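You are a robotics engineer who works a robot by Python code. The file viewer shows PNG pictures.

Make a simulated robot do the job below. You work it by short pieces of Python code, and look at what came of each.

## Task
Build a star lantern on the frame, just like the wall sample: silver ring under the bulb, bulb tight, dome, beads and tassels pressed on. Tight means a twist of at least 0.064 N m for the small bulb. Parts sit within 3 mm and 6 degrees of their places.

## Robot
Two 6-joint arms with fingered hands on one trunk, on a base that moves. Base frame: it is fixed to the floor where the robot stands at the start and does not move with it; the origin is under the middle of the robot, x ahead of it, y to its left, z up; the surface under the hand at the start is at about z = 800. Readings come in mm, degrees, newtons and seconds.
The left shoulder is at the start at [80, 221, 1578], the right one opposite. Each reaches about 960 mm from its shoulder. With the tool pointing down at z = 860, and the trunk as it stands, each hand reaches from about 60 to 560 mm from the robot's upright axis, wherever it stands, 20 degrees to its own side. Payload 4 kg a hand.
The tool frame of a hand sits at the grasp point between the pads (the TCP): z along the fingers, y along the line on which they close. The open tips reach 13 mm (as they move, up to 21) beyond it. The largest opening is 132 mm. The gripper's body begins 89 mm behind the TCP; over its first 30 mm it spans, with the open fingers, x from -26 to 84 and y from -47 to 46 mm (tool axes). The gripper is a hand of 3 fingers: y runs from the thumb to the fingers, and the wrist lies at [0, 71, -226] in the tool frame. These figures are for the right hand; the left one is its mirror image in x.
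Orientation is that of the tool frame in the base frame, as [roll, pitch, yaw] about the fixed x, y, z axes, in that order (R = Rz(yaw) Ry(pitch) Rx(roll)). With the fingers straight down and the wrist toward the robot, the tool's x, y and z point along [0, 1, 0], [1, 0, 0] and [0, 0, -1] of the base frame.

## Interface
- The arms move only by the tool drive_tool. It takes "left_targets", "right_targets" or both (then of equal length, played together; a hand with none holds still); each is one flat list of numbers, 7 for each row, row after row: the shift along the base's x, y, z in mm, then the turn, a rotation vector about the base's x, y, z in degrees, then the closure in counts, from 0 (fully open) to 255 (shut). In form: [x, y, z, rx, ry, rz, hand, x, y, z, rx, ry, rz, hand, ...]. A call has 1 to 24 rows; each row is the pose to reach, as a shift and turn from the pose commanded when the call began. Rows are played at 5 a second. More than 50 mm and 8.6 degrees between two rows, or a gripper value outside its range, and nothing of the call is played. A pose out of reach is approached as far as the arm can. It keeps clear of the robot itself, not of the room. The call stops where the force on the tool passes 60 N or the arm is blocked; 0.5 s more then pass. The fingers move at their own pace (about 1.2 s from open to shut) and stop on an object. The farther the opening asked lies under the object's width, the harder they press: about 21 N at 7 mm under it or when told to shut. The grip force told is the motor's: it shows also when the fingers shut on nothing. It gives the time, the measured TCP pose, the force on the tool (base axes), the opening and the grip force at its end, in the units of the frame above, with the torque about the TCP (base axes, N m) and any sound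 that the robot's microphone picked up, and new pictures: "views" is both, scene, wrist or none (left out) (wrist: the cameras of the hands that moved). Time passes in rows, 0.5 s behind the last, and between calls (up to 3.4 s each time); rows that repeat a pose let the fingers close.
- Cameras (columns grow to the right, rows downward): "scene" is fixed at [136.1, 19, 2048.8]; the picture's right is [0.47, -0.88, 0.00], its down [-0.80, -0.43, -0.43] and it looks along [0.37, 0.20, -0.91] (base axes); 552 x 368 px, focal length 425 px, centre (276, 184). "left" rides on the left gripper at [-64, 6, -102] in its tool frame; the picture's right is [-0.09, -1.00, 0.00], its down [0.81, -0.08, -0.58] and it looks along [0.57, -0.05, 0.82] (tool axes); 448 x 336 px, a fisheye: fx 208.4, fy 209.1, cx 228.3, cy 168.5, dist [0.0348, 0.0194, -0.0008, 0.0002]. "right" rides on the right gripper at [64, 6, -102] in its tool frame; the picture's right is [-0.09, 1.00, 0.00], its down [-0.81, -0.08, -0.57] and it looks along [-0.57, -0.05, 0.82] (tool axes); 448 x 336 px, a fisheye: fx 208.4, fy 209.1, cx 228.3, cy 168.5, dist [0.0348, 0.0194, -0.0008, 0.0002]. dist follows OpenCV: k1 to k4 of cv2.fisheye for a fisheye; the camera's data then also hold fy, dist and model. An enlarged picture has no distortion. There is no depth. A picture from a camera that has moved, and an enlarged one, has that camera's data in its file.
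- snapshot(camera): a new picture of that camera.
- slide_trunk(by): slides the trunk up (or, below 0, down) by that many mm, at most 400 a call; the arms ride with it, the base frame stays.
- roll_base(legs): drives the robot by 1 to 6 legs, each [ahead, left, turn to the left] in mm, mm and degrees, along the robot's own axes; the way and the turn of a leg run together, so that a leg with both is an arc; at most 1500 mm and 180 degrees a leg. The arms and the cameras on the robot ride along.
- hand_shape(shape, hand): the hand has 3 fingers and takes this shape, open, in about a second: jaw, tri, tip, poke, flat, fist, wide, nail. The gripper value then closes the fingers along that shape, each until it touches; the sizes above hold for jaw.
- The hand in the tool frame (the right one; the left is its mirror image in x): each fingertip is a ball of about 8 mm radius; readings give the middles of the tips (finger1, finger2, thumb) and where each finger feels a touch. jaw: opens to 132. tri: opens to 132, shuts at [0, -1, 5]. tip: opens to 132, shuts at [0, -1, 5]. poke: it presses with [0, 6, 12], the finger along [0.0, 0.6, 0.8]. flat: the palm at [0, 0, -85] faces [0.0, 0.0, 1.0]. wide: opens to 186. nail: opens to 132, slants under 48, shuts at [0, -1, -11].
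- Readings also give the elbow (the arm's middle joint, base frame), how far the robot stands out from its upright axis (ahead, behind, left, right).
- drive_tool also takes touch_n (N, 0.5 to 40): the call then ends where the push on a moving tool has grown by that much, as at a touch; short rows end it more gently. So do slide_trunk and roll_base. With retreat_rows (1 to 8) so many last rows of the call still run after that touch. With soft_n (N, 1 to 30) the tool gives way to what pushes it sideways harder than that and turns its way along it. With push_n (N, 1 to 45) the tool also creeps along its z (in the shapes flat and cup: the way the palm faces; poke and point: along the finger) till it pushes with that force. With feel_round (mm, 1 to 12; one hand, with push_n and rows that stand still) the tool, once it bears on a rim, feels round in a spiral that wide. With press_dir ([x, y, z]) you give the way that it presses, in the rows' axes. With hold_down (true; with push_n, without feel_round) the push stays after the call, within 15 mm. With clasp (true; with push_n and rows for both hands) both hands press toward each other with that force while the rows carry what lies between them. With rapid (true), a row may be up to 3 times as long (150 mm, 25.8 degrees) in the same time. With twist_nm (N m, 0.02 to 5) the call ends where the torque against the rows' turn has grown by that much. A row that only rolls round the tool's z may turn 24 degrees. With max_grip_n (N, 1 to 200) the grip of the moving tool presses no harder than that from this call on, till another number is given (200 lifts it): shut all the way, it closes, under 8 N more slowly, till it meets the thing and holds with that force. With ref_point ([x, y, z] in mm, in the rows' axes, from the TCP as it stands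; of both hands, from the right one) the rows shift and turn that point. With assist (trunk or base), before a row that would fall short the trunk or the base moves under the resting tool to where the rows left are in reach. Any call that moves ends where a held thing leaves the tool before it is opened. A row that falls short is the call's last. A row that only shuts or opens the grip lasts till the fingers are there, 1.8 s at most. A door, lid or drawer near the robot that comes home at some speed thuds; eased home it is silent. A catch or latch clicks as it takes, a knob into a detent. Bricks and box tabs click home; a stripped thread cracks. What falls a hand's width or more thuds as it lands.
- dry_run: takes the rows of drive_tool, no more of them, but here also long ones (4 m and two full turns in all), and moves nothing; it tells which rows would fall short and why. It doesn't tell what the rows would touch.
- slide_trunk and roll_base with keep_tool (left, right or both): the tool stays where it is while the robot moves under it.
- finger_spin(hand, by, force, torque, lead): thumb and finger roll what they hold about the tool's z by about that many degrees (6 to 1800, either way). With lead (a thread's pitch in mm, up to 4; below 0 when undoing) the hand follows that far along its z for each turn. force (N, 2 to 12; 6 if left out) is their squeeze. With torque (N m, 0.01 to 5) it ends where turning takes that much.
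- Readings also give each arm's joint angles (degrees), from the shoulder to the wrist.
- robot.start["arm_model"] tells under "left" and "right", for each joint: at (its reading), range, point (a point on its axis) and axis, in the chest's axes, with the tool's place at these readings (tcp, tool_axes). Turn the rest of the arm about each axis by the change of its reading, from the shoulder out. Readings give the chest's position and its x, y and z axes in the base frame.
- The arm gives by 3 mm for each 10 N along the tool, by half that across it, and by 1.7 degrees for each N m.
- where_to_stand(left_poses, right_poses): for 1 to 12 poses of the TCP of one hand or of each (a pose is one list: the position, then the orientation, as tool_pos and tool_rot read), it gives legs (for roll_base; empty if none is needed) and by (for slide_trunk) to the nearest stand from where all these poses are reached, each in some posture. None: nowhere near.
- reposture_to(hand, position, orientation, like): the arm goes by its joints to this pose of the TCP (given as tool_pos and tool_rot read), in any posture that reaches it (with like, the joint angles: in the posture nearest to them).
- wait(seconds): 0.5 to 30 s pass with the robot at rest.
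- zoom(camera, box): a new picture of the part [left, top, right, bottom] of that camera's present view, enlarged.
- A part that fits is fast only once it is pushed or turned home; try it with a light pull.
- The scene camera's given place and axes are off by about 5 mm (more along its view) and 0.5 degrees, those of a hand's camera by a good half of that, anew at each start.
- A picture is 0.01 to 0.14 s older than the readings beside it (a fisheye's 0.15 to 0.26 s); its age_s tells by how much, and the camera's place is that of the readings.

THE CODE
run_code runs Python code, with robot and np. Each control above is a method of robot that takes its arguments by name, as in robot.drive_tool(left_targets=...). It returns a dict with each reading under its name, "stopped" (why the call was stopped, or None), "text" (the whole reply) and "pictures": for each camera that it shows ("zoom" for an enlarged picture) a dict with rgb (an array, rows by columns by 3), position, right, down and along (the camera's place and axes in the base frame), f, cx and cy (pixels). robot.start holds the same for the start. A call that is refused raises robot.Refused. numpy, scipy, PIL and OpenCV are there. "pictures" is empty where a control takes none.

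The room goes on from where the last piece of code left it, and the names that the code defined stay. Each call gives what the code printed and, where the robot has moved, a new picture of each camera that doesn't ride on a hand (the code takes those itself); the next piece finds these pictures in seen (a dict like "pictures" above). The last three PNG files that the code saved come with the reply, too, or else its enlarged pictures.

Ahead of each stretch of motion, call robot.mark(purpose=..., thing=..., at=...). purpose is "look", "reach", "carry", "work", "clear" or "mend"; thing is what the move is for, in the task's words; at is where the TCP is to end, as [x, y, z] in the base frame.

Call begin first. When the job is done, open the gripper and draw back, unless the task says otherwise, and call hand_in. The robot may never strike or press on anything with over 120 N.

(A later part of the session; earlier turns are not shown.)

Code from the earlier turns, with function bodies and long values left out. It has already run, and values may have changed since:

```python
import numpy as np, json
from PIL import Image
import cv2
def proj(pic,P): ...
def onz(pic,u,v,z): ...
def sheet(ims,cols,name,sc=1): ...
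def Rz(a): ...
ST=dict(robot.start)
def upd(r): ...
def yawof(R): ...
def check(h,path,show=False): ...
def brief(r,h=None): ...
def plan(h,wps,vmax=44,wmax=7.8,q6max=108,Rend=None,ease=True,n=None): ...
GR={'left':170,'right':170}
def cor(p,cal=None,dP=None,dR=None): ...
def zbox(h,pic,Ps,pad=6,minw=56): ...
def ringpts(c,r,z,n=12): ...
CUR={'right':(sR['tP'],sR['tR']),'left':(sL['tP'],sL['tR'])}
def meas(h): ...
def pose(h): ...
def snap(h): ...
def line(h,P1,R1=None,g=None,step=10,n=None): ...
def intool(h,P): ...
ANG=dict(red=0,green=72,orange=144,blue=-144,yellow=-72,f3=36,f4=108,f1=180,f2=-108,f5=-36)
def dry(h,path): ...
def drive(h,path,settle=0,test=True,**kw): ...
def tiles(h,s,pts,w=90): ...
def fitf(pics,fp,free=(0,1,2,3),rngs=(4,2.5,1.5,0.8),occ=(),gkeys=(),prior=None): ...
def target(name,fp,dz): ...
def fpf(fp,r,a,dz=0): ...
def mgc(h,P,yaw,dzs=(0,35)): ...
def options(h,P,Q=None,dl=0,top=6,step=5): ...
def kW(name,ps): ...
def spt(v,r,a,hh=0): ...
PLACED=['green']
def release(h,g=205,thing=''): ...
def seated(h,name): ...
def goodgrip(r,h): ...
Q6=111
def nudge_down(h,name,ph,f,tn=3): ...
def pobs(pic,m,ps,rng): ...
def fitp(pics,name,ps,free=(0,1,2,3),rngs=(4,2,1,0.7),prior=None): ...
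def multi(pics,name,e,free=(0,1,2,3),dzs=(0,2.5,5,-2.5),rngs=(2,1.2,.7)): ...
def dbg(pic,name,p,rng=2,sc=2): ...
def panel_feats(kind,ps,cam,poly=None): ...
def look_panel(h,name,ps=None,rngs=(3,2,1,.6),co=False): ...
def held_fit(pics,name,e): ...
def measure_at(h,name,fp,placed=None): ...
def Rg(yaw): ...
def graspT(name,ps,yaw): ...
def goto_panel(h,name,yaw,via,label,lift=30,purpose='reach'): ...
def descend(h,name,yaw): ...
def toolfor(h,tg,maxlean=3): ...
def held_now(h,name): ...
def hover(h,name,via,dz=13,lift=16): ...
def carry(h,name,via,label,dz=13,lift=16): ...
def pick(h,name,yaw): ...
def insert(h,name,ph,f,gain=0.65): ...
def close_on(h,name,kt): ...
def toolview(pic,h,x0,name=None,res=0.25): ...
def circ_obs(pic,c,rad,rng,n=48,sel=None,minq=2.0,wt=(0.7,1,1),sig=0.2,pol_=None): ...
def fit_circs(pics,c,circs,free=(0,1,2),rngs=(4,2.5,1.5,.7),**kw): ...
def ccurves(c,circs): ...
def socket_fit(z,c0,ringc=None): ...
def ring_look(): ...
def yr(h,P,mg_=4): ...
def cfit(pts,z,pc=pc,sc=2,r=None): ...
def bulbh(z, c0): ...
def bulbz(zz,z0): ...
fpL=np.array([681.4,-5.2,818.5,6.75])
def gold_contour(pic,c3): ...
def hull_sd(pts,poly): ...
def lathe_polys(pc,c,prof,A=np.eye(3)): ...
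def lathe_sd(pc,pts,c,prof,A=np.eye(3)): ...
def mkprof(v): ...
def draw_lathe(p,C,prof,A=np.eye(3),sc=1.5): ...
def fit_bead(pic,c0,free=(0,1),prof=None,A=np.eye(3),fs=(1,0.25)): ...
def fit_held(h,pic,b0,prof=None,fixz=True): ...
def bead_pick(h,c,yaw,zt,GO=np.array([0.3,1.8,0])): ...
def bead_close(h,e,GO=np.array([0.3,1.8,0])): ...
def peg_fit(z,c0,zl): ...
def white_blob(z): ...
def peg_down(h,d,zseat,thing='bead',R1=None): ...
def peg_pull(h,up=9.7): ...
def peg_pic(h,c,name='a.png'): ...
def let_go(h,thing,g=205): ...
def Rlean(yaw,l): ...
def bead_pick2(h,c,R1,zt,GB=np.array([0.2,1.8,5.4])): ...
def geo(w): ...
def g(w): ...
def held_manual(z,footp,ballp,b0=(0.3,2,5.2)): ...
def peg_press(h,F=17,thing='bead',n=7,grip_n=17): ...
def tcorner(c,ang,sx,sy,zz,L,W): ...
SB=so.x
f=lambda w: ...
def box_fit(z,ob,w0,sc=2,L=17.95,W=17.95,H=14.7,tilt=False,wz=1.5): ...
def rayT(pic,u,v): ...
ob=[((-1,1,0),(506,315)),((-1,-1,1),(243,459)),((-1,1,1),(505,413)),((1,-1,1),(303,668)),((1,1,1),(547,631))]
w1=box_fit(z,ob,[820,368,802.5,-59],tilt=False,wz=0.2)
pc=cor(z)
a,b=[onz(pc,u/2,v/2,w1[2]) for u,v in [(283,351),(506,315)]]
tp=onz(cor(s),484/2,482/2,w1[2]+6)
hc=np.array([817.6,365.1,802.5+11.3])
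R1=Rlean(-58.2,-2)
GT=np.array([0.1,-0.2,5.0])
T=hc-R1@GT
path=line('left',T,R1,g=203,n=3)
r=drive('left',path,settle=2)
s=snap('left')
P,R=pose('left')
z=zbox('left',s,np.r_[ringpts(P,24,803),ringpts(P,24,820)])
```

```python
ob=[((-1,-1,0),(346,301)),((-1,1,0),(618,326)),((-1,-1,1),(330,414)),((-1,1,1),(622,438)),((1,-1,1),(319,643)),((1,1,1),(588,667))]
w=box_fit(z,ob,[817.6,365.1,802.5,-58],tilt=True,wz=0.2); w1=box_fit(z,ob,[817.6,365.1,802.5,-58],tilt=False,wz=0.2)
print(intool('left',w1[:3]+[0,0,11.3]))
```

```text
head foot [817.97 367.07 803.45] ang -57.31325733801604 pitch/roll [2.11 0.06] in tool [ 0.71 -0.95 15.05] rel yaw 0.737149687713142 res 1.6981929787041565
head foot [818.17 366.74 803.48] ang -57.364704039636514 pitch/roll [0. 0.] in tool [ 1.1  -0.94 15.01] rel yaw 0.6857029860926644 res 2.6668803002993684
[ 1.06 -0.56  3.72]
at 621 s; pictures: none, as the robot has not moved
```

```python
P,R=pose('left'); sh=R@np.array([0.6,0,0]); sh[2]=0
rws=[*sh,0,0,0.5,208]+[*sh,0,0,0.5,212]*2+[*sh,0,0,0.5,255]*2
r=upd(robot.drive_tool(left_targets=[float(v) for v in rws],push_n=2,max_grip_n=10)); GR['left']=255; brief(r,'left'); print(ST['left_fingertips'])
s=snap('left'); P,R=pose('left'); z=zbox('left',s,np.r_[ringpts(P,24,803),ringpts(P,24,820)]); print(P)
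Image.fromarray(z['rgb'].astype(np.uint8)).resize((896,896),Image.BICUBIC).save('b.png')
Q168=np.array([519.0,10.5]); yp=186.8; Rp=Rlean(yp,-3); T=np.r_[Q168,843]-Rp@np.array([0.3,-1.2,15.3])
wps=[(P[0]-6,P[1]-2,P[2]+16,-57,255),(785,355,858,-48,255),(730,325,882,-10,255),(660,250,890,55,255),(595,150,888,120,255),(545,60,876,168,255),(T[0]+2,T[1]+6,864,yp-2,255),(T[0],T[1],T[2],yp,255)]
path=plan('left',wps,vmax=40,q6max=Q6,Rend=Rp); print(check('left',path)); ok,t=dry('left',path+[(T-[0,0,36],Rp,255)]); print(t)
for P_,R_,g_ in path[::2]: print(np.round(P_),round(yawof(R_)),'tip',np.round(P_+R_@np.array([95,0,15.])),'wrist',np.round(P_+R_@np.array([0,71,-226.])),'SB',np.round(R_.T@(SB-P_)))
```

```text
left pos [817.1, 368.1, 814.4] rot [178.1, 0.4, -57.3] F [-0.2, 0.4, 1.3] T [0.01, 0.04, 0.0] w 13.8 gf 9.7
  | left_mean force: [0.18, -0.01, 1.51]
  | left_touch: [[-10.9, 8.6, 5.7], [8.0, 9.6, 5.3], [0.2, -9.3, 3.8]]
  | right_mean force: [0.09, -0.05, 0.2]
  | left joints allow a turn about the tool's z of: [30.0, -50.0]
[[-12.4, 15.5, 5.7], [11.9, 15.8, 4.8], [-0.1, -14.3, 4.5]]
[818.28 365.71 815.42]
n=34 margin=5.1 maxdq=13.9 maxtilt=13
every row is in reach
[809. 363. 836.] -56 tip [861. 283. 821.] wrist [ 757.  326. 1065.] SB [  47.  -71. -123.]
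[772. 349. 865.] -41 tip [843. 287. 849.] wrist [ 732.  298. 1093.] SB [ 84. -92. -96.]
[749. 338. 876.] -26 tip [834. 296. 859.] wrist [ 725.  276. 1104.] SB [120. -87. -85.]
[731. 326. 882.] -11 tip [824. 308. 864.] wrist [ 724.  257. 1108.] SB [155. -68. -80.]
[713. 311. 885.] 4 tip [807. 318. 869.] wrist [ 721.  241. 1111.] SB [188. -39. -74.]
[697. 295. 887.] 19 tip [787. 326. 877.] wrist [ 707.  231. 1115.] SB [216.   3. -59.]
[682. 278. 889.] 34 tip [763. 330. 884.] wrist [ 688.  227. 1120.] SB [233.  53. -39.]
[667. 259. 890.] 49 tip [732. 329. 883.] wrist [ 675.  226. 1124.] SB [236. 111. -27.]
[651. 239. 890.] 64 tip [697. 323. 877.] wrist [ 668.  225. 1126.] SB [224. 175. -25.]
[636. 217. 890.] 78 tip [658. 308. 871.] wrist [ 661.  223. 1125.] SB [194. 237. -28.]
[621. 194. 889.] 93 tip [619. 287. 866.] wrist [ 655.  217. 1123.] SB [148. 295. -37.]
[607. 170. 889.] 108 tip [579. 259. 867.] wrist [ 653.  203. 1119.] SB [ 89. 342. -50.]
[592. 146. 888.] 123 tip [542. 226. 873.] wrist [ 647.  181. 1115.] SB [ 19. 377. -60.]
[578. 120. 886.] 138 tip [507. 184. 874.] wrist [ 627.  163. 1113.] SB [-70. 399. -63.]
[562.  91. 881.] 153 tip [478. 135. 869.] wrist [ 596.  144. 1110.] SB [-173.  399.  -65.]
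[545.  60. 876.] 168 tip [452.  80. 863.] wrist [ 561.  118. 1105.] SB [-282.  374.  -68.]
[523.  21. 866.] -177 tip [428.  16. 851.] wrist [ 520.   80. 1095.] SB [-394.  325.  -75.]
at 623 s; pictures: scene, b.png
```

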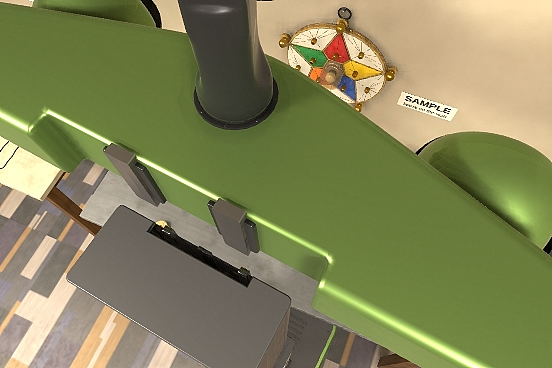

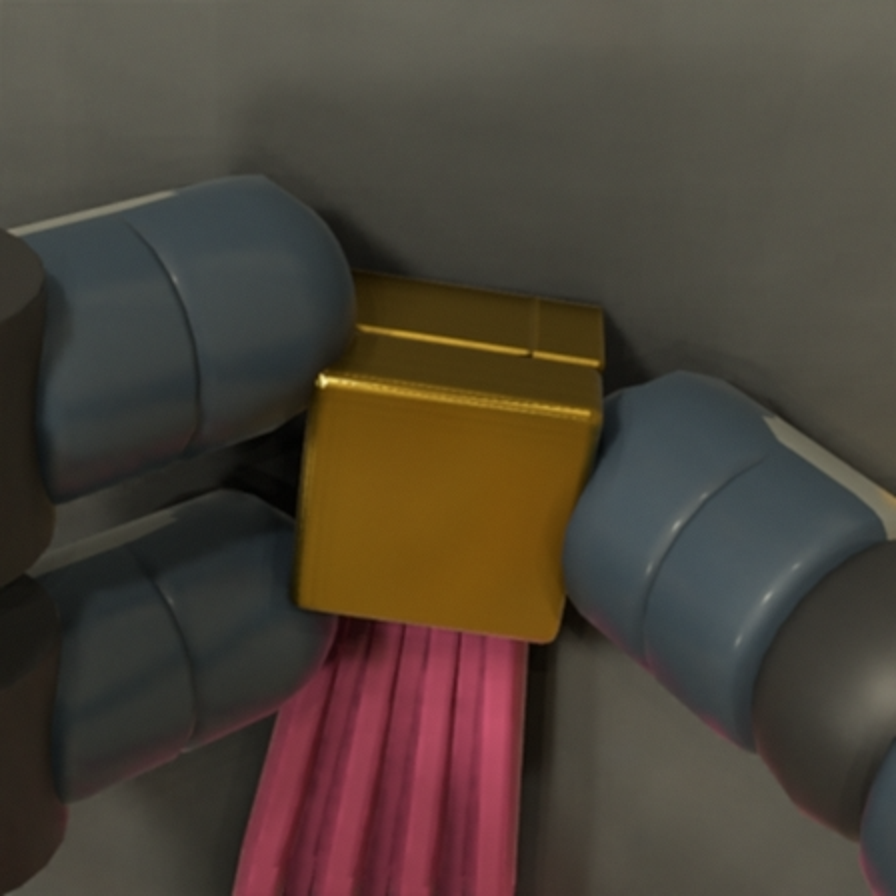

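```python
ob=[((-1,1,0),(604,306)),((-1,-1,1),(314,377)),((-1,1,1),(601,414)),((1,-1,1),(294,608)),((1,1,1),(557,646))]
w=box_fit(z,ob,[818.3,365.7,800.5,-60],tilt=True,wz=0.5); P,R=pose('left'); FT=R.T@(w[:3]-P); rel=(w[3]-yawof(R)+90)%180-90
yp=186.8-rel; Rp=Rlean(yp,-2.5); T=np.r_[Q168,842]-Rp@FT
wps=[(P[0]-6,P[1]-2,P[2]+16,-57,255),(785,355,858,-48,255),(730,325,882,-10,255),(660,250,890,55,255),(595,150,888,120,255),(545,60,876,169,255),(T[0]+2,T[1]+6,T[2]+6,yp-2,255),(T[0],T[1],T[2],yp,255)]
path=plan('left',wps,vmax=40,q6max=Q6,Rend=Rp); print(check('left',path)); ok,t=dry('left',path+[(T-[0,0,36],Rp,255)]); print(t,yp,T)
if ok and abs(rel)<6:
    robot.mark(purpose='carry',thing='tassel',at=[T[0],T[1],827])
    r=drive('left',path,settle=3); brief(r,'left')
    s=snap('left'); P,R=pose('left'); z=zbox('left',s,np.r_[ringpts(Q168,15,810),ringpts(P,14,P[2]+2)],pad=3)
    Image.fromarray(z['rgb'].astype(np.uint8)).resize((896,896),Image.BICUBIC).save('b.png'); Image.fromarray(s['rgb'].astype(np.uint8)).resize((896,672)).save('a.png')
```

```text
head foot [817.85 365.35 801.24] ang -58.929962562991335 pitch/roll [1.19 2.12] in tool [ 0.16  0.08 14.19] rel yaw -1.415242466592474 res 0.8461624633997644
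n=34 margin=5.1 maxdq=14.3 maxtilt=13
every row is in reach 188.21524246659249 [519.26   9.83 856.18]
left pos [518.3, 10.6, 855.2] rot [177.3, -0.4, -171.8] F [-0.6, 0.3, 0.2] T [0.01, 0.01, -0.03] w 13.7 gf 6.8
  | left_mean force: [-0.07, 0.0, -0.32]
  | left_touch: [[-10.7, 9.3, 4.7], [7.4, 9.9, 5.1], [-0.9, -8.9, 4.4]]
  | right_mean force: [0.13, 0.07, 0.11]
  | left joints allow a turn about the tool's z of: [340.0, -10.0]
at 631 s; pictures: scene, b.png, a.png
```

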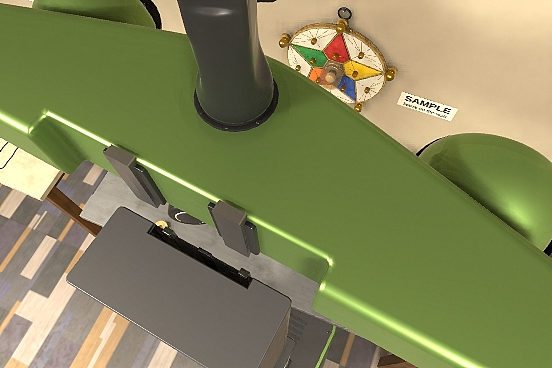

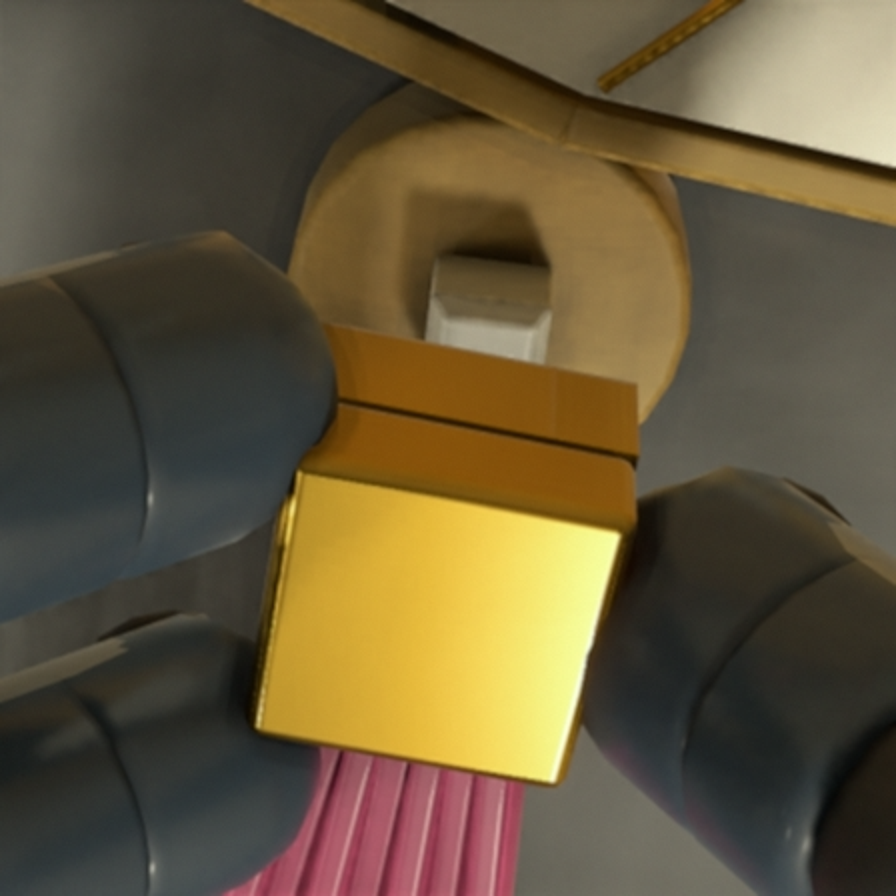

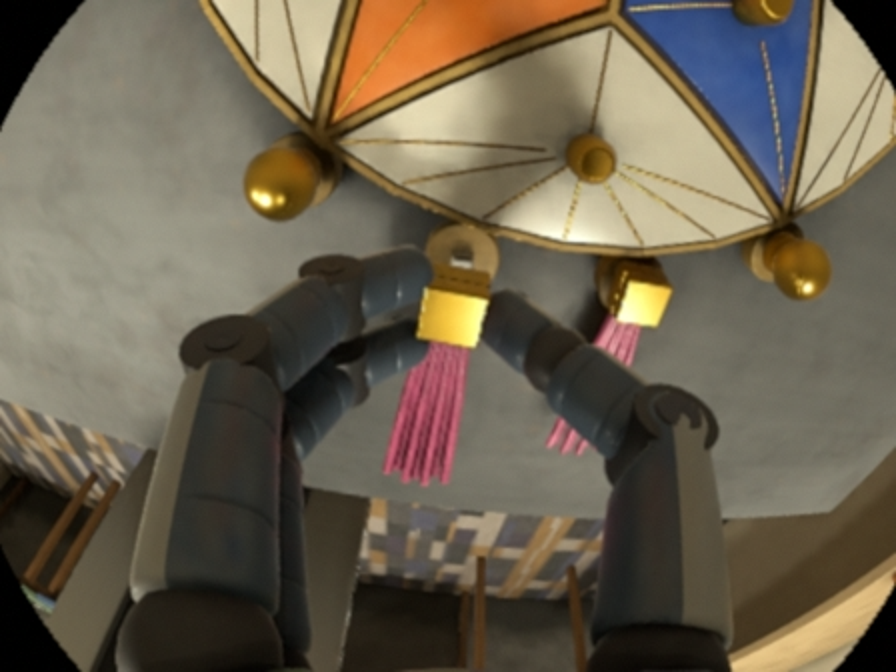

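```python
pc=cor(z); P,R=pose('left')
ob=[((-1,1,0),(638,384)),((-1,-1,1),(294,467)),((-1,1,1),(631,531)),((1,-1,1),(250,735)),((1,1,1),(563,789))]
w=box_fit(z,ob,[P[0],P[1],P[2]-14.4,184],tilt=True)
a,b=[onz(pc,u/2,v/2,w[2]) for u,v in [(326,323),(638,384)]]; ang=np.degrees(np.arctan2(*(b-a)[[1,0]]))-90; print('bottom back edge',a,b,ang%360)
u_=np.array([np.cos(np.radians(ang)),np.sin(np.radians(ang)),0]); v_=np.array([-u_[1],u_[0],0]); print('centre from corner',b+u_*9-v_*9)
tp=onz(cor(s),416/2,483/2,w[2]+6); print('tip',tp,np.degrees(np.arctan2(*(tp-w[:3])[[1,0]]))%360,np.linalg.norm((tp-w[:3])[:2]))
lugp=[(288,272),(303,215),(345,160),(400,126),(455,115),(640,180),(675,235),(690,290),(683,350),(660,400),(642,424)]
for zz in (809.5,811,812.5,814):
    v,e=cfit(lugp,zz,pc=pc); a,b=[onz(pc,u/2,v2/2,zz) for u,v2 in [(436,254),(551,266)]]; d=(b-a)[:2]; n_=np.array([d[1],-d[0]])/np.linalg.norm(d)
    print(zz,'lug',v,round(e,2),'peg width',round(np.linalg.norm(d),2),'ang',round(np.degrees(np.arctan2(n_[1],n_[0]))%360,1),'centre',(a+b)[:2]/2+n_*np.linalg.norm(d)/2)
V=[s]+tiles('left',s,[fpf(fpL,r_,a_) for r_,a_ in [(150,144),(150,216),(150,180),(100,160),(100,200),(70,180),(145,235),(145,125)]])
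fp,q=fitf(V,fpL,occ=[(n,target(n,fpL,1)) for n in PLACED]); print(fp,q,fpf(fp,163,168)); print(P,yawof(R))
```

```text
head foot [517.3   10.6  840.05] ang 183.2599908432912 pitch/roll [4.02 0.55] in tool [-0.38  0.15 15.48] rel yaw -4.842000141362064 res 2.0760215139093816
bottom back edge [525.67  19.95 840.05] [526.49   1.98 840.05] 182.63282499798947
centre from corner [517.09  10.56 840.05]
tip [422.29   6.13 846.05] 182.6896688228682 95.11732750446458
809.5 lug [514.9    9.18  14.36] 0.2 peg width 8.07 ang 188.3 centre [514.69   8.97]
811 lug [515.58   9.29  14.21] 0.19 peg width 7.99 ang 188.3 centre [515.37   9.08]
812.5 lug [516.26   9.4   14.07] 0.19 peg width 7.9 ang 188.3 centre [516.05   9.2 ]
814 lug [516.94   9.51  13.92] 0.19 peg width 7.82 ang 188.3 centre [516.73   9.31]
[678.72  -5.53 819.73   6.75] 71/88 [516.41   9.4  819.73]
[517.16   9.68 855.51] -171.89800901534676
at 631 s; pictures: 1625_zoom.png, 1626_zoom.png, 1627_zoom.png
```

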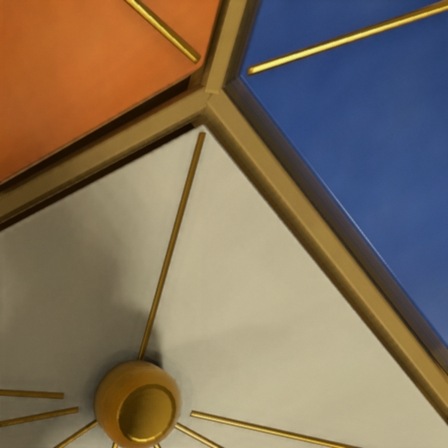

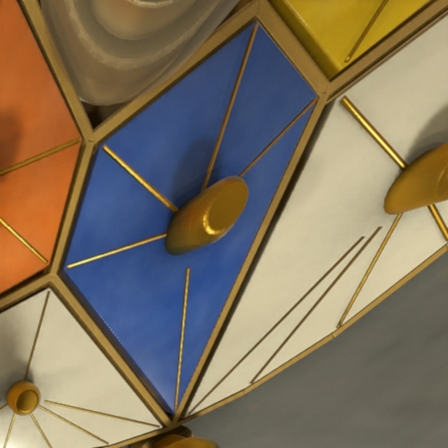

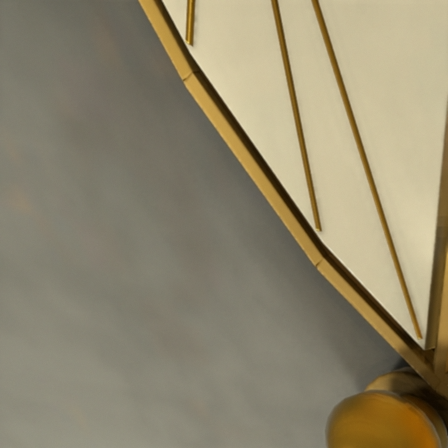

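```python
P,R=pose('left'); R1=Rz(4.3)@R if np.shape(Rz(4.3))==(3,3) else None
print(yawof(R1))
r,gap=peg_down('left',np.array([-1.0,-1.1]),827.9,thing='tassel',R1=R1)
s=snap('left'); P,R=pose('left'); z=zbox('left',s,np.r_[ringpts([516.4,9.4],17,809),ringpts(P,17,P[2]+2)],pad=3); print(P)
Image.fromarray(z['rgb'].astype(np.uint8)).resize((896,896),Image.BICUBIC).save('b.png')
```

```text
-167.59800901534678
left pos [516.8, 8.7, 832.7] rot [177.6, -0.5, -167.6] F [-2.0, -2.0, -1.1] T [-0.04, 0.03, 0.01] w 12.9 gf 9.0
STOPPED: stopped in row 8 (left hand): the force on the tool changed by as much as was asked; the commanded pose now lies on the row's line, as far along as the tool got
  | left_touch: [[-10.7, 7.7, 5.0], [8.3, 9.8, 5.2], [-1.6, -9.2, 5.1]]
  | left joints allow a turn about the tool's z of: [340.0, 0.0]
  | stopped in row 8 (left hand): the force on the tool changed by as much as was asked; the commanded pose now lies on the row's line, as far along as the tool got
above seat 4.800000000000068
[516.87   8.92 833.24]
at 634 s; pictures: scene, b.png
```

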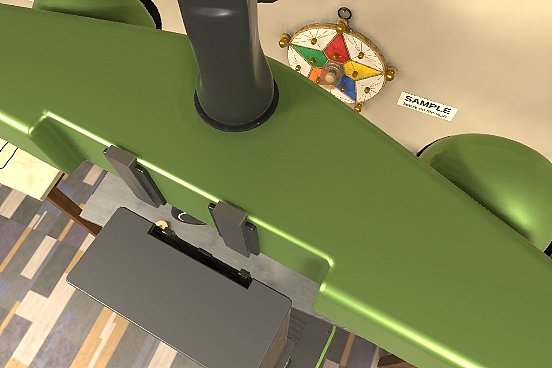

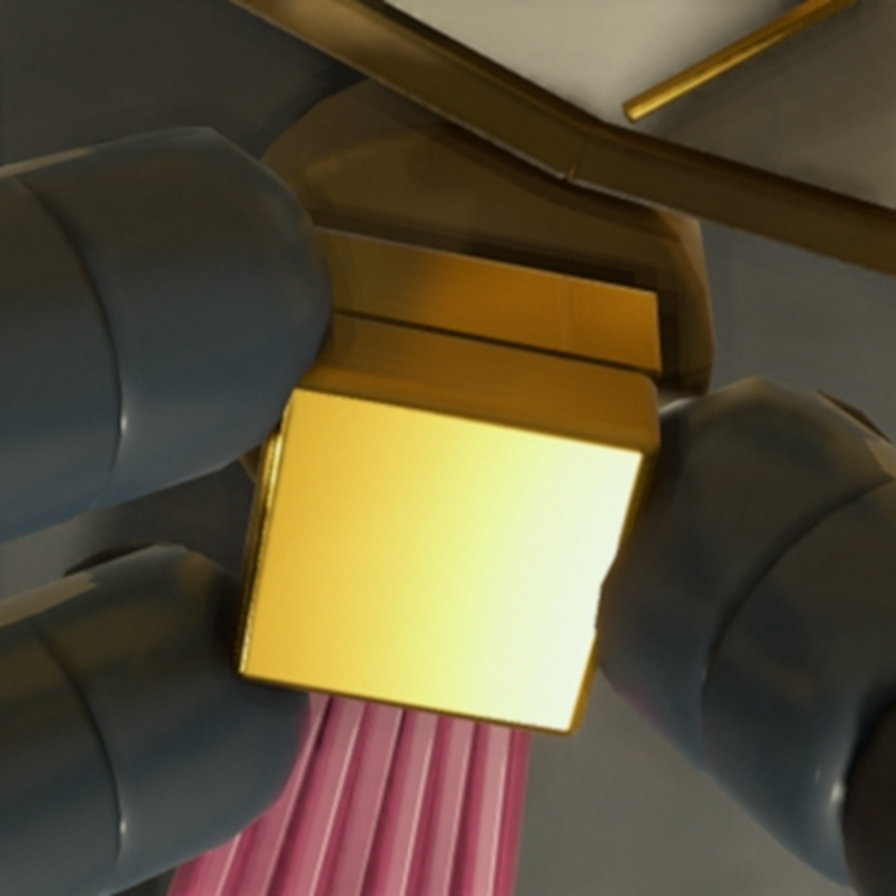

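```python
P,R=meas('left'); robot.mark(purpose='work',thing='tassel',at=[P[0]-0.4,P[1]-0.5,827.5])
r=upd(robot.drive_tool(left_targets=[-0.4,-0.5,0,0,0,0,255]*7,push_n=11)); brief(r,'left'); CUR['left']=meas('left')
if 'snap' in r['text']: r=peg_pull('left',7.8)
s=snap('left'); P,R=pose('left'); z=zbox('left',s,np.r_[ringpts([516.4,9.4],17,809),ringpts(P,17,P[2]+2)],pad=3); print(P)
Image.fromarray(z['rgb'].astype(np.uint8)).resize((896,896),Image.BICUBIC).save('b.png')
```

```text
left pos [516.0, 6.8, 825.1] rot [177.8, -0.4, -167.6] F [-1.6, -1.6, 9.6] T [0.03, -0.02, 0.0] w 15.0 gf 9.8
  | left_mean force: [-1.51, -1.46, 8.34]
  | left_touch: [[-11.3, 7.9, 4.5], [9.7, 9.2, 5.5], [-0.8, -9.3, 3.6]]
  | right_mean force: [0.14, 0.04, 0.14]
  | left joints allow a turn about the tool's z of: [340.0, 0.0]
  | heard: snap
left pos [516.5, 10.4, 827.5] rot [177.5, -0.4, -167.6] F [1.1, 0.2, -3.8] T [0.04, -0.01, 0.03] w 13.2 gf 9.7
  | left_mean force: [0.08, -0.25, -3.76]
  | left_touch: [[-11.2, 8.1, 4.7], [8.5, 10.1, 6.3], [-0.3, -8.4, 4.4]]
  | right_mean force: [0.3, 0.29, 0.18]
  | left joints allow a turn about the tool's z of: [340.0, 0.0]
[516.82  10.41 827.81]
at 636 s; pictures: scene, b.png
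```

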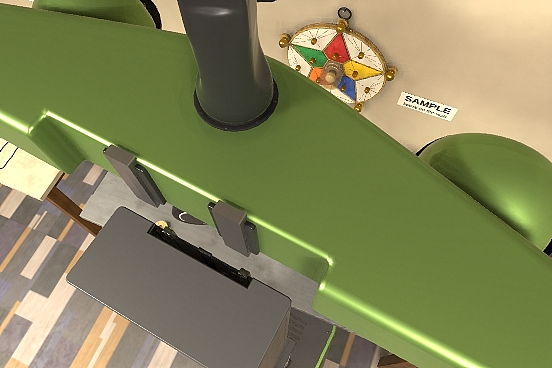

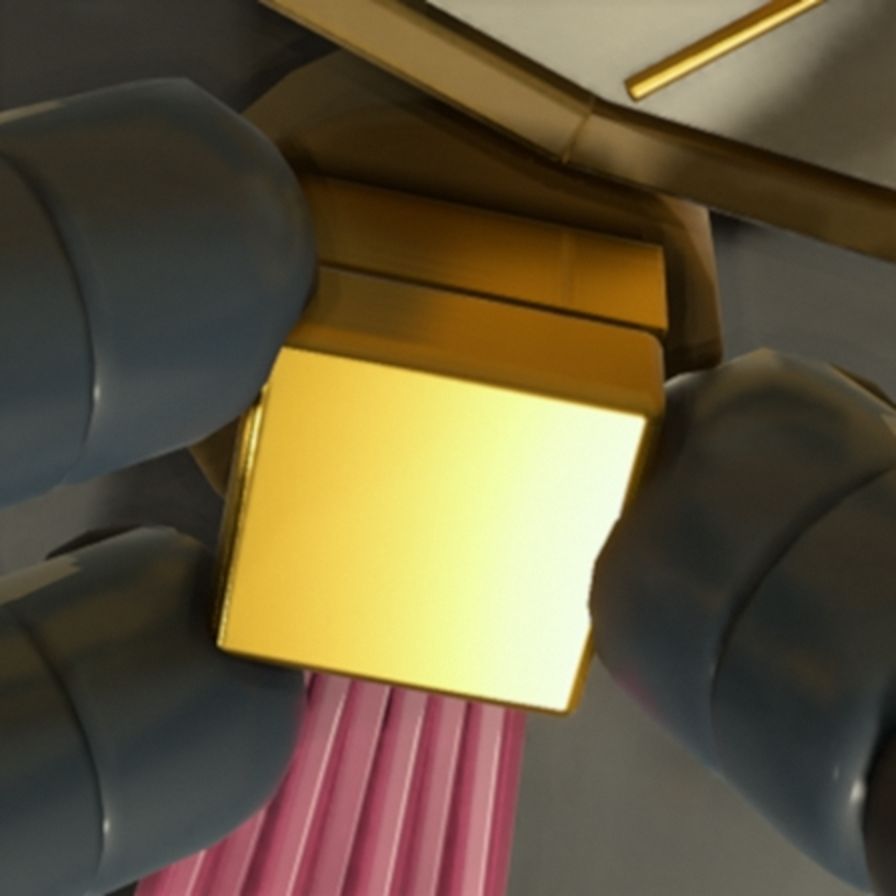

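```python
let_go('left','tassel',g=210); P,R=pose('left')
wps=[(P[0]+0.5,P[1],850,192.4,205),(P[0]+14,P[1]+10,885,191,130),(560,45,925,190,20)]
path=plan('left',wps,vmax=34,q6max=Q6); print(check('left',path))
robot.mark(purpose='clear',thing='tassel',at=[640,250,950])
r=drive('left',path,settle=1); brief(r,'left')
s=snap('left'); Image.fromarray(s['rgb'].astype(np.uint8)).resize((896,672)).save('a.png')
z=zbox('left',s,[[535,25,828],[540,-70,828],[420,15,815],[430,-85,815]],pad=6); Image.fromarray(z['rgb'].astype(np.uint8)).resize((896,896),Image.BICUBIC).save('b.png')
```

```text
left pos [516.5, 8.2, 827.9] rot [177.6, -0.4, -167.6] F [0.2, -0.2, -0.3] T [-0.01, 0.01, -0.03] w 23.6 gf 0.0
  | left joints allow a turn about the tool's z of: [340.0, 0.0]
n=5 margin=15.8 maxdq=6.9 maxtilt=2
left pos [559.9, 45.2, 925.3] rot [-179.9, 0.1, -169.8] F [1.1, -0.4, -0.4] T [-0.01, -0.01, -0.02] w 120.0 gf 0.1
  | left joints allow a turn about the tool's z of: [110.0, -10.0]
at 639 s; pictures: scene, a.png, b.png
```

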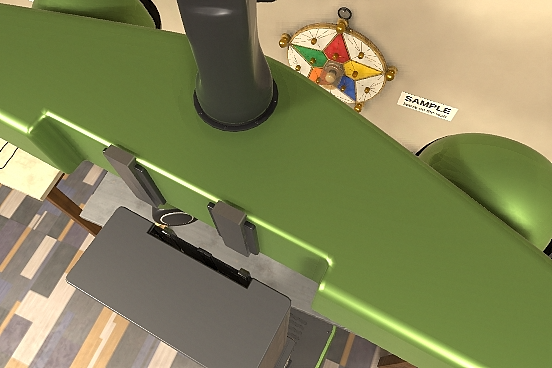

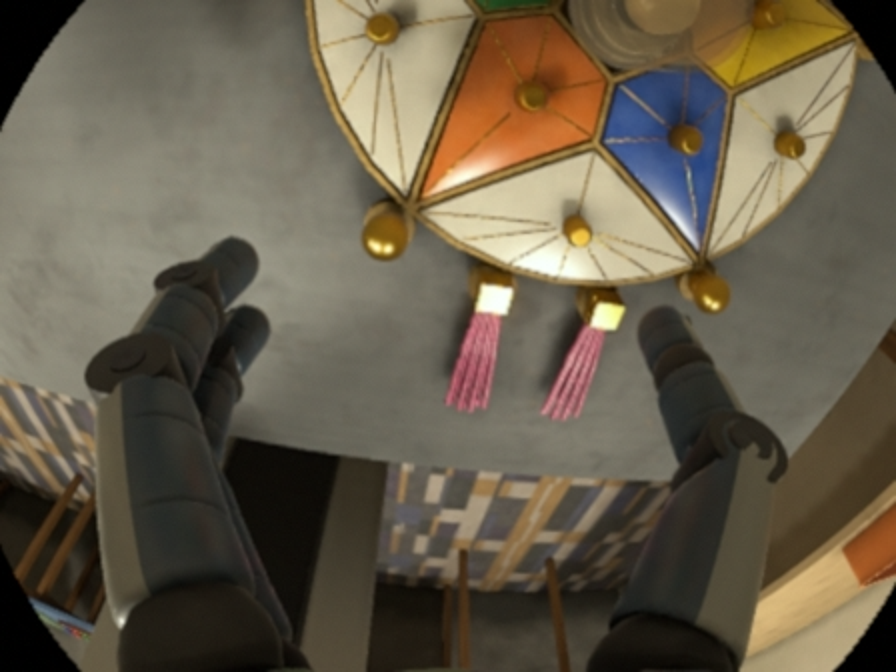

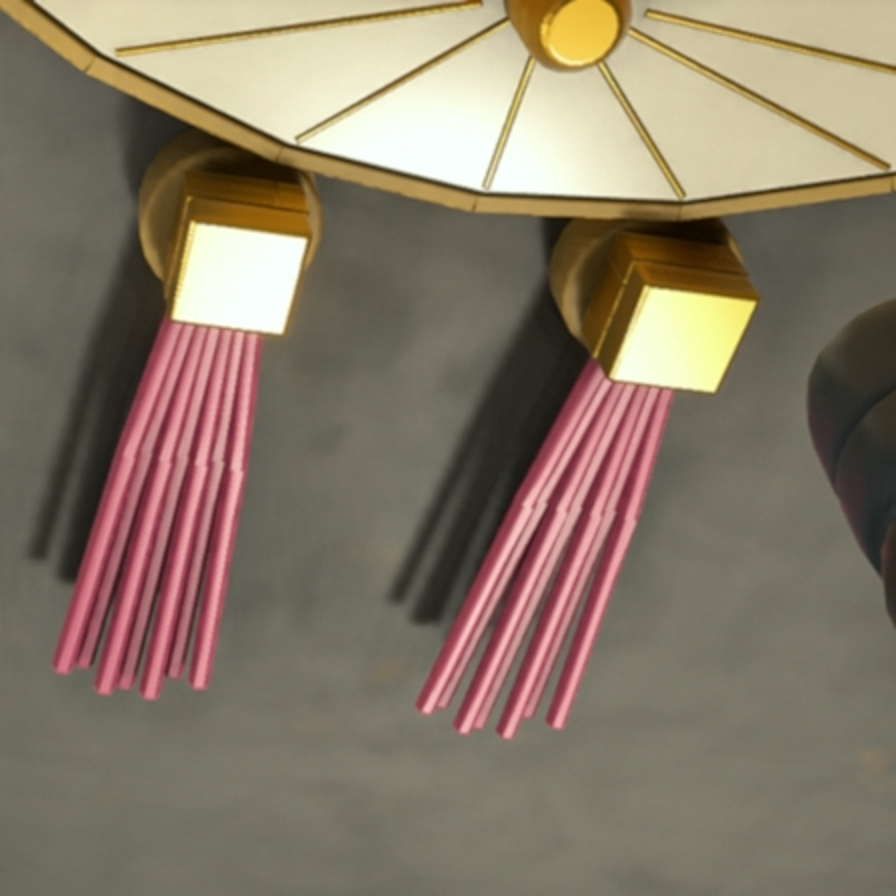

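```python
V=[s]+tiles('left',s,[fpf(fpL,r_,a_) for r_,a_ in [(150,144),(150,216),(150,180),(100,160),(100,200),(70,180),(145,235),(145,125),(60,144),(60,216),(110,108),(110,252)]])
fp,q=fitf(V,np.array([679.5,-5.5,819,6.75]),occ=[(n,target(n,fpL,1)) for n in PLACED]); print(fp,q)
pc=cor(z); zl=fp[2]-6
for a_,top,tip in ((168,[(185,222),(310,237),(286,337),(168,320)],(128,697)),(192,[(645,285),(760,300),(716,394),(608,380)],(485,737))):
    Q=np.array([onz(pc,u/2,v/2,zl+14.7) for u,v in top]); c_=Q.mean(0); t_=onz(pc,tip[0]/2,tip[1]/2,zl+8)
    print(a_,'head - peg',(c_-fpf(fp,163,a_))[:2].round(1),'strand angle - frame',round(np.degrees(np.arctan2(*(t_-c_)[[1,0]]))%360-180-fp[3],1),'len',round(np.linalg.norm((t_-c_)[:2]),1))
for n in PLACED:
    if ANG[n]%360 in (144,180,216,108,252):
        t=target(n,fp,1); ps,q=fitp(V,n,t,free=(0,1,2,3,4,5)); print(n,ANG[n],(ps-np.r_[t,0,0]).round(1),q)
P,R=pose('left')
wps=[(610,130,945,205,0),(650,270,960,232,0)]
path=plan('left',wps,vmax=40,q6max=Q6); print(check('left',path)); ok,t=dry('left',path); print(t)
if ok:
    robot.mark(purpose='clear',thing='tassel',at=[650,270,960])
    r=drive('left',path,settle=1); brief(r)
s=snap('left'); sr=snap('right')
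zl_=zbox('left',s,np.r_[ringpts([680,-5],180,820,24)],pad=2); zr_=zbox('right',sr,np.r_[ringpts([678,-3],180,820,24)],pad=2)
Image.fromarray(s['rgb'].astype(np.uint8)).resize((896,672)).save('a.png'); Image.fromarray(zl_['rgb'].astype(np.uint8)).resize((896,896),Image.BICUBIC).save('b.png')
zsmp=robot.zoom(camera='scene',box=[270,5,405,110])['pictures']['zoom']; Image.fromarray(zsmp['rgb'].astype(np.uint8)).resize((1104,736),Image.BICUBIC).save('c.png')
```

```text
[680.02  -3.57 817.42   6.45] 421/524
168 head - peg [-0.4 -0.4] strand angle - frame 0.0 len 92.8
192 head - peg [-0.  -0.5] strand angle - frame -0.1 len 92.8
f4 108 [ 1.3 -0.2  0.8  0.   0.1 -0.1] 214/217 140/142 13/38
orange 144 [ 0.8 -0.3  0.3  0.9  0.5  0.5] 306/340 126/132 33/78
f2 180 [-0.  -0.3 -0.3  0.1  0.5 -0.5] 415/555 241/249 8/88
blue -144 [ 0.4  3.6  5.8 -0.3  0.6  1.1] 250/350 106/164 68/119
f1 -108 [ 0.2 -0.4 -0.9 -0.1  0.1 -0.1] 381/555 97/208 25/65
n=8 margin=23.1 maxdq=6.1 maxtilt=0
every row is in reach
left pos [650.9, 270.4, 961.2] rot [180.0, -0.1, -128.4] F [-0.2, -0.3, -0.4] T [0.01, -0.03, 0.01] w 131.2 gf 0.1
right pos [639.8, -286.1, 926.3] rot [-179.6, 0.1, -25.1] F [0.3, -0.9, -0.2] T [-0.01, 0.0, 0.04] w 130.4 gf 0.0
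  | left joints allow a turn about the tool's z of: [90.0, -10.0]
at 641 s; pictures: scene, a.png, b.png, c.png
```

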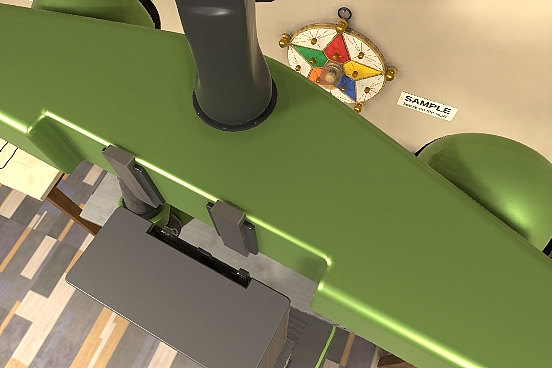

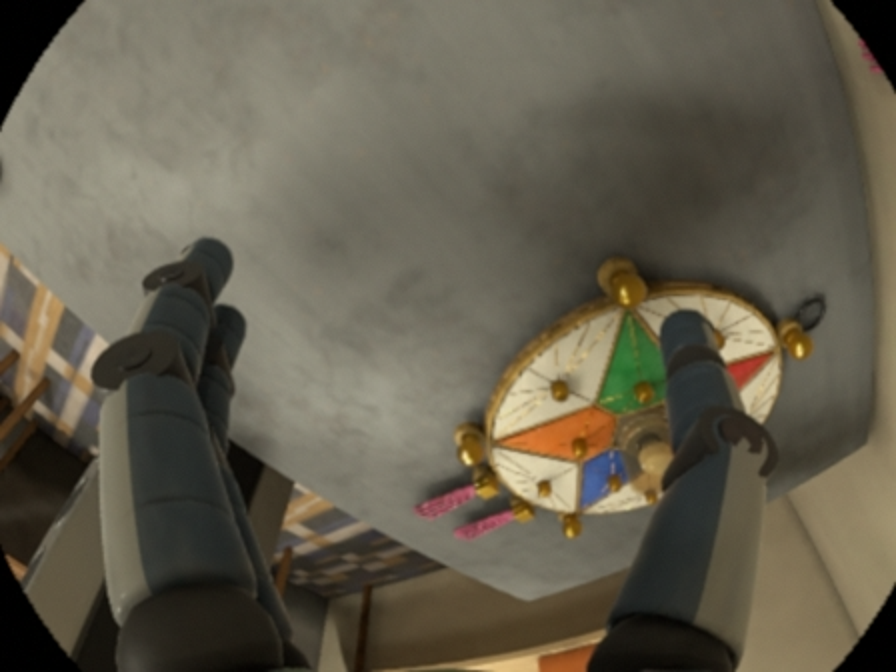

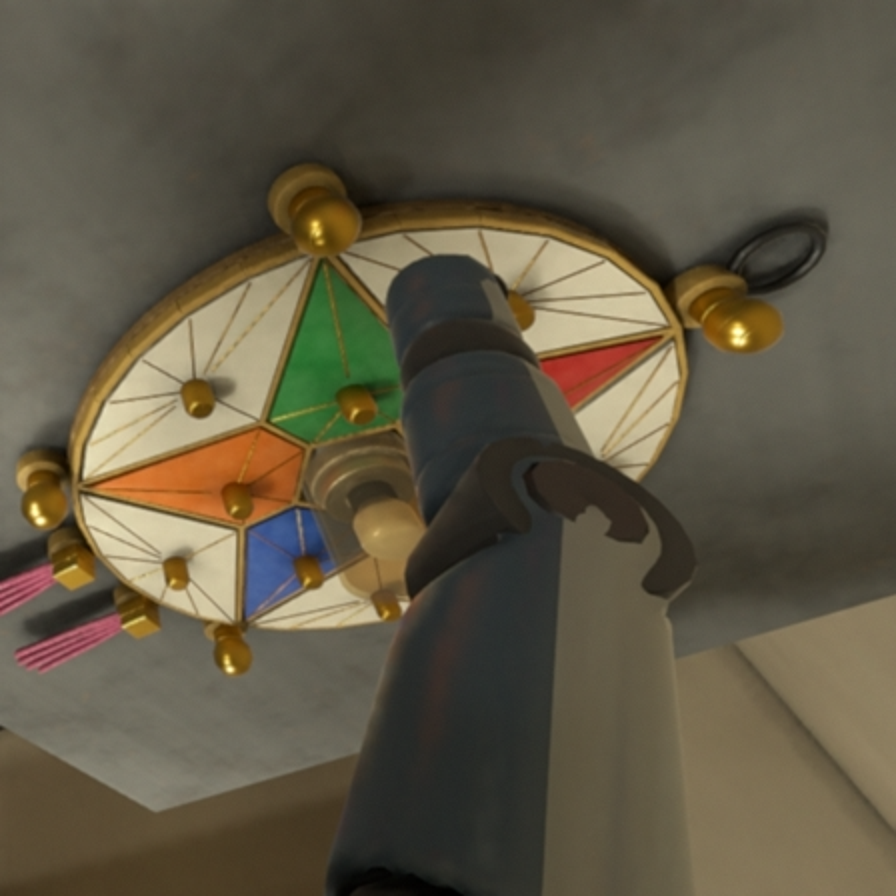

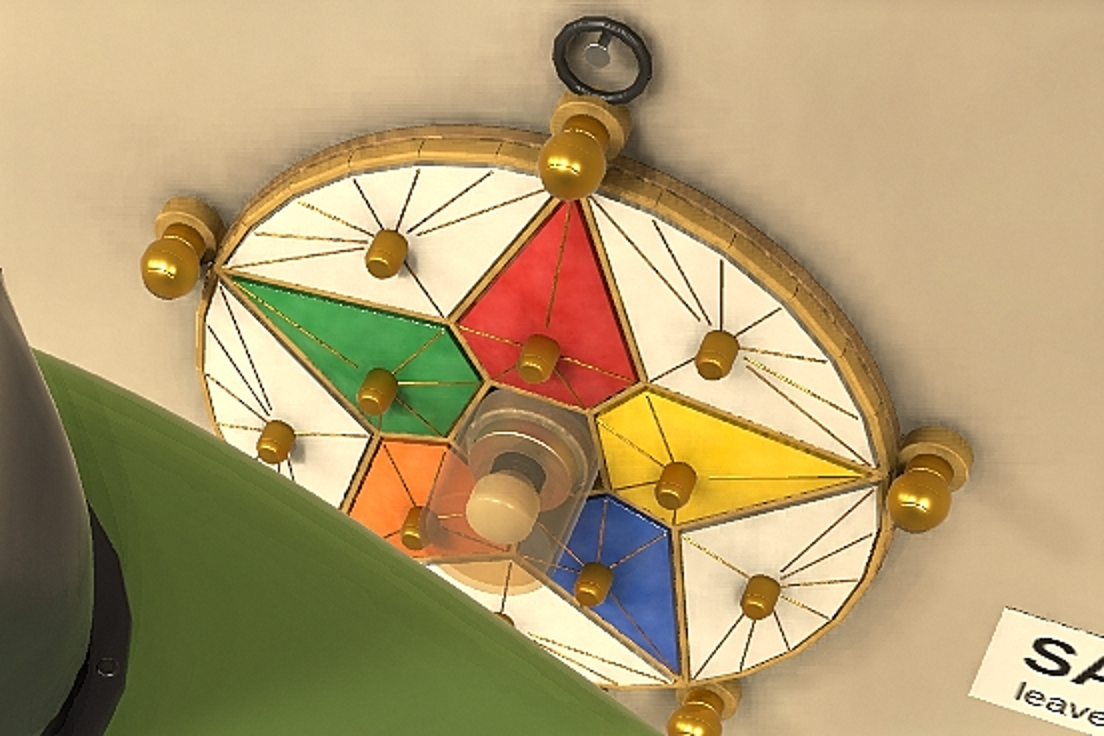

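```python
t=target('blue',fp,1)
for free in ((0,1,3),(0,1,3,4,5)):
    for dz in (0,3,5.8):
        p0=np.r_[t,0,0]+np.array([0,0.62*dz,dz,0,0,0]); ps,q=fitp(V,'blue',p0,free=free,rngs=(2,1,0.7)); print(free,dz,(ps-np.r_[t,0,0]).round(1),q)
zb_=[v for v in V[1:] if 60<proj(cor(v),t[:3])[0]<390 and 60<proj(cor(v),t[:3])[1]<390]; print(len(zb_))
zb2=zbox('left',s,[t[:3],fpf(fp,150,216),fpf(fp,30,216)],pad=6); zb3=zbox('right',sr,[t[:3],fpf(fp,150,216),fpf(fp,30,216)],pad=6)
sheet([cv2.resize(q_['rgb'].astype(np.uint8),(672,672),interpolation=cv2.INTER_CUBIC) for q_ in (zb_[:2]+[zb2,zb3])],2,'a.png')
```

```text
(0, 1, 3) 0 [1.1 0.  0.  0.2 0.  0. ] 252/391 175/175 98/138
(0, 1, 3) 3 [0.8 2.  3.  0.1 0.  0. ] 145/217 148/177 90/132
(0, 1, 3) 5.8 [0.4 4.  5.8 0.2 0.  0. ] 336/384 46/106 55/116
(0, 1, 3, 4, 5) 0 [ 1.2  0.1  0.   0.4  0.2 -0.3] 264/394 176/176 89/134
(0, 1, 3, 4, 5) 3 [-0.2  1.4  3.  -1.9  0.2  3.6] 204/312 98/123 27/122
(0, 1, 3, 4, 5) 5.8 [ 0.4  3.7  5.8 -0.4  0.5  1.1] 241/383 106/152 84/123
3
at 641 s; pictures: a.png
```

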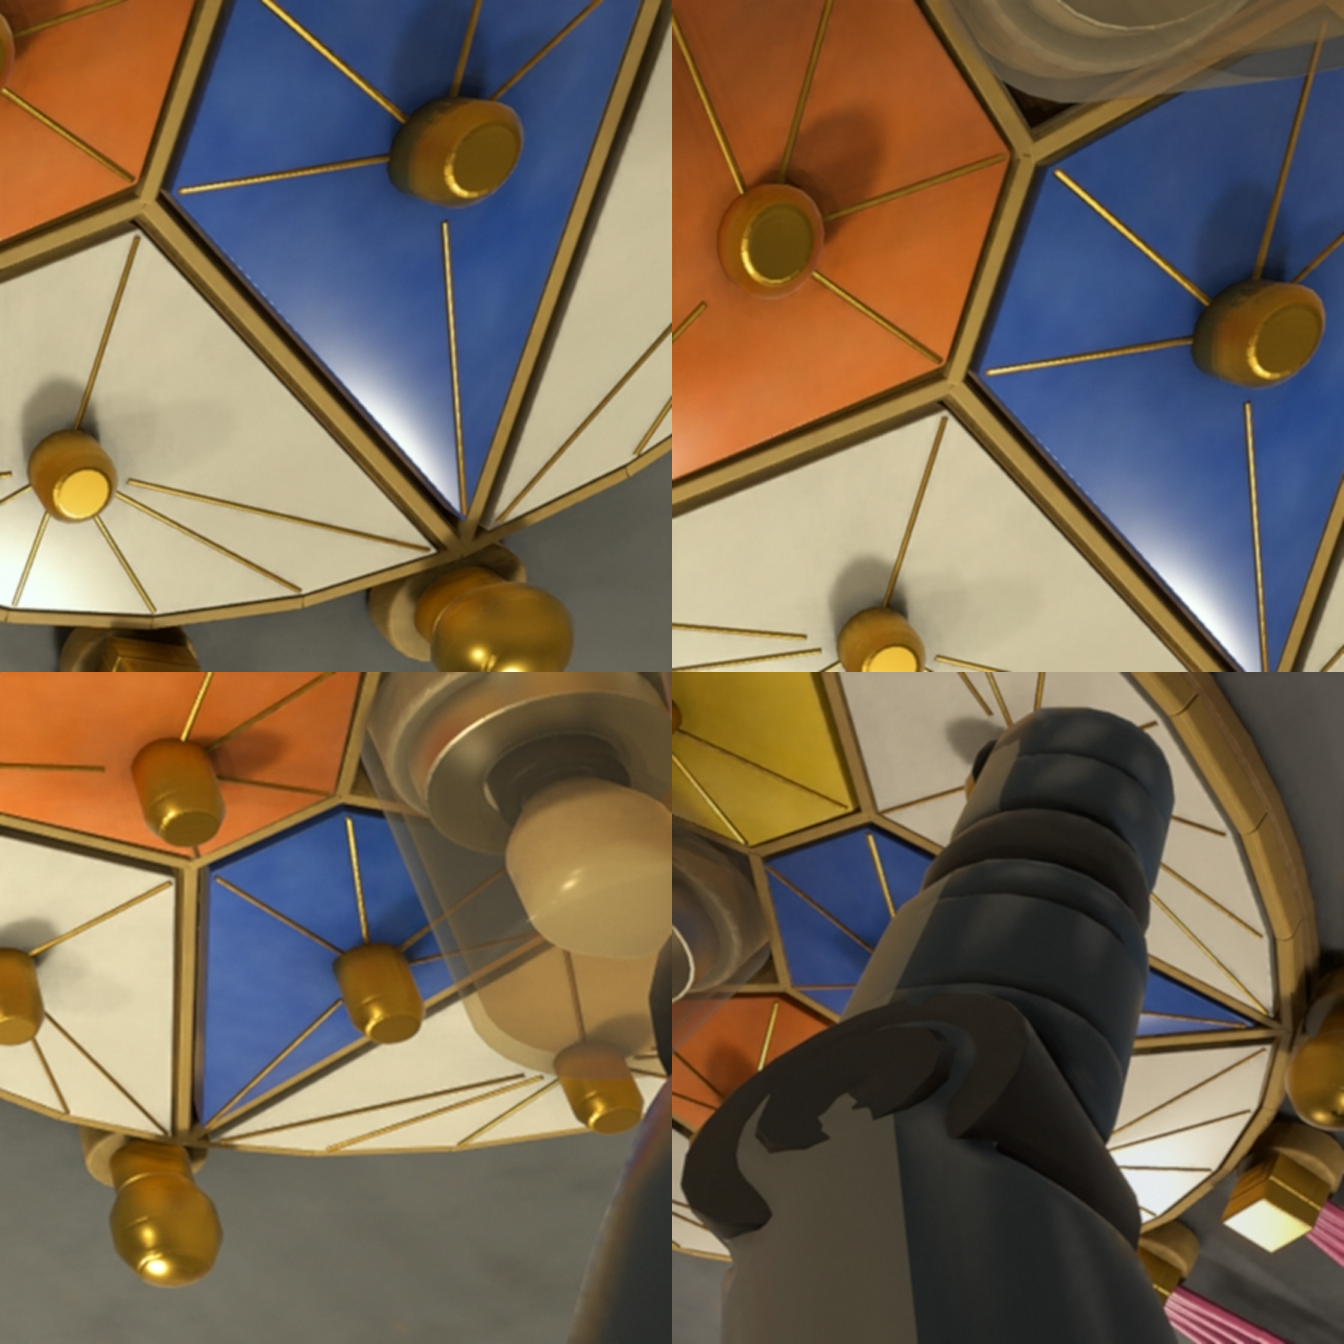

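Request:
hand_in()

```text
Handed in.
```

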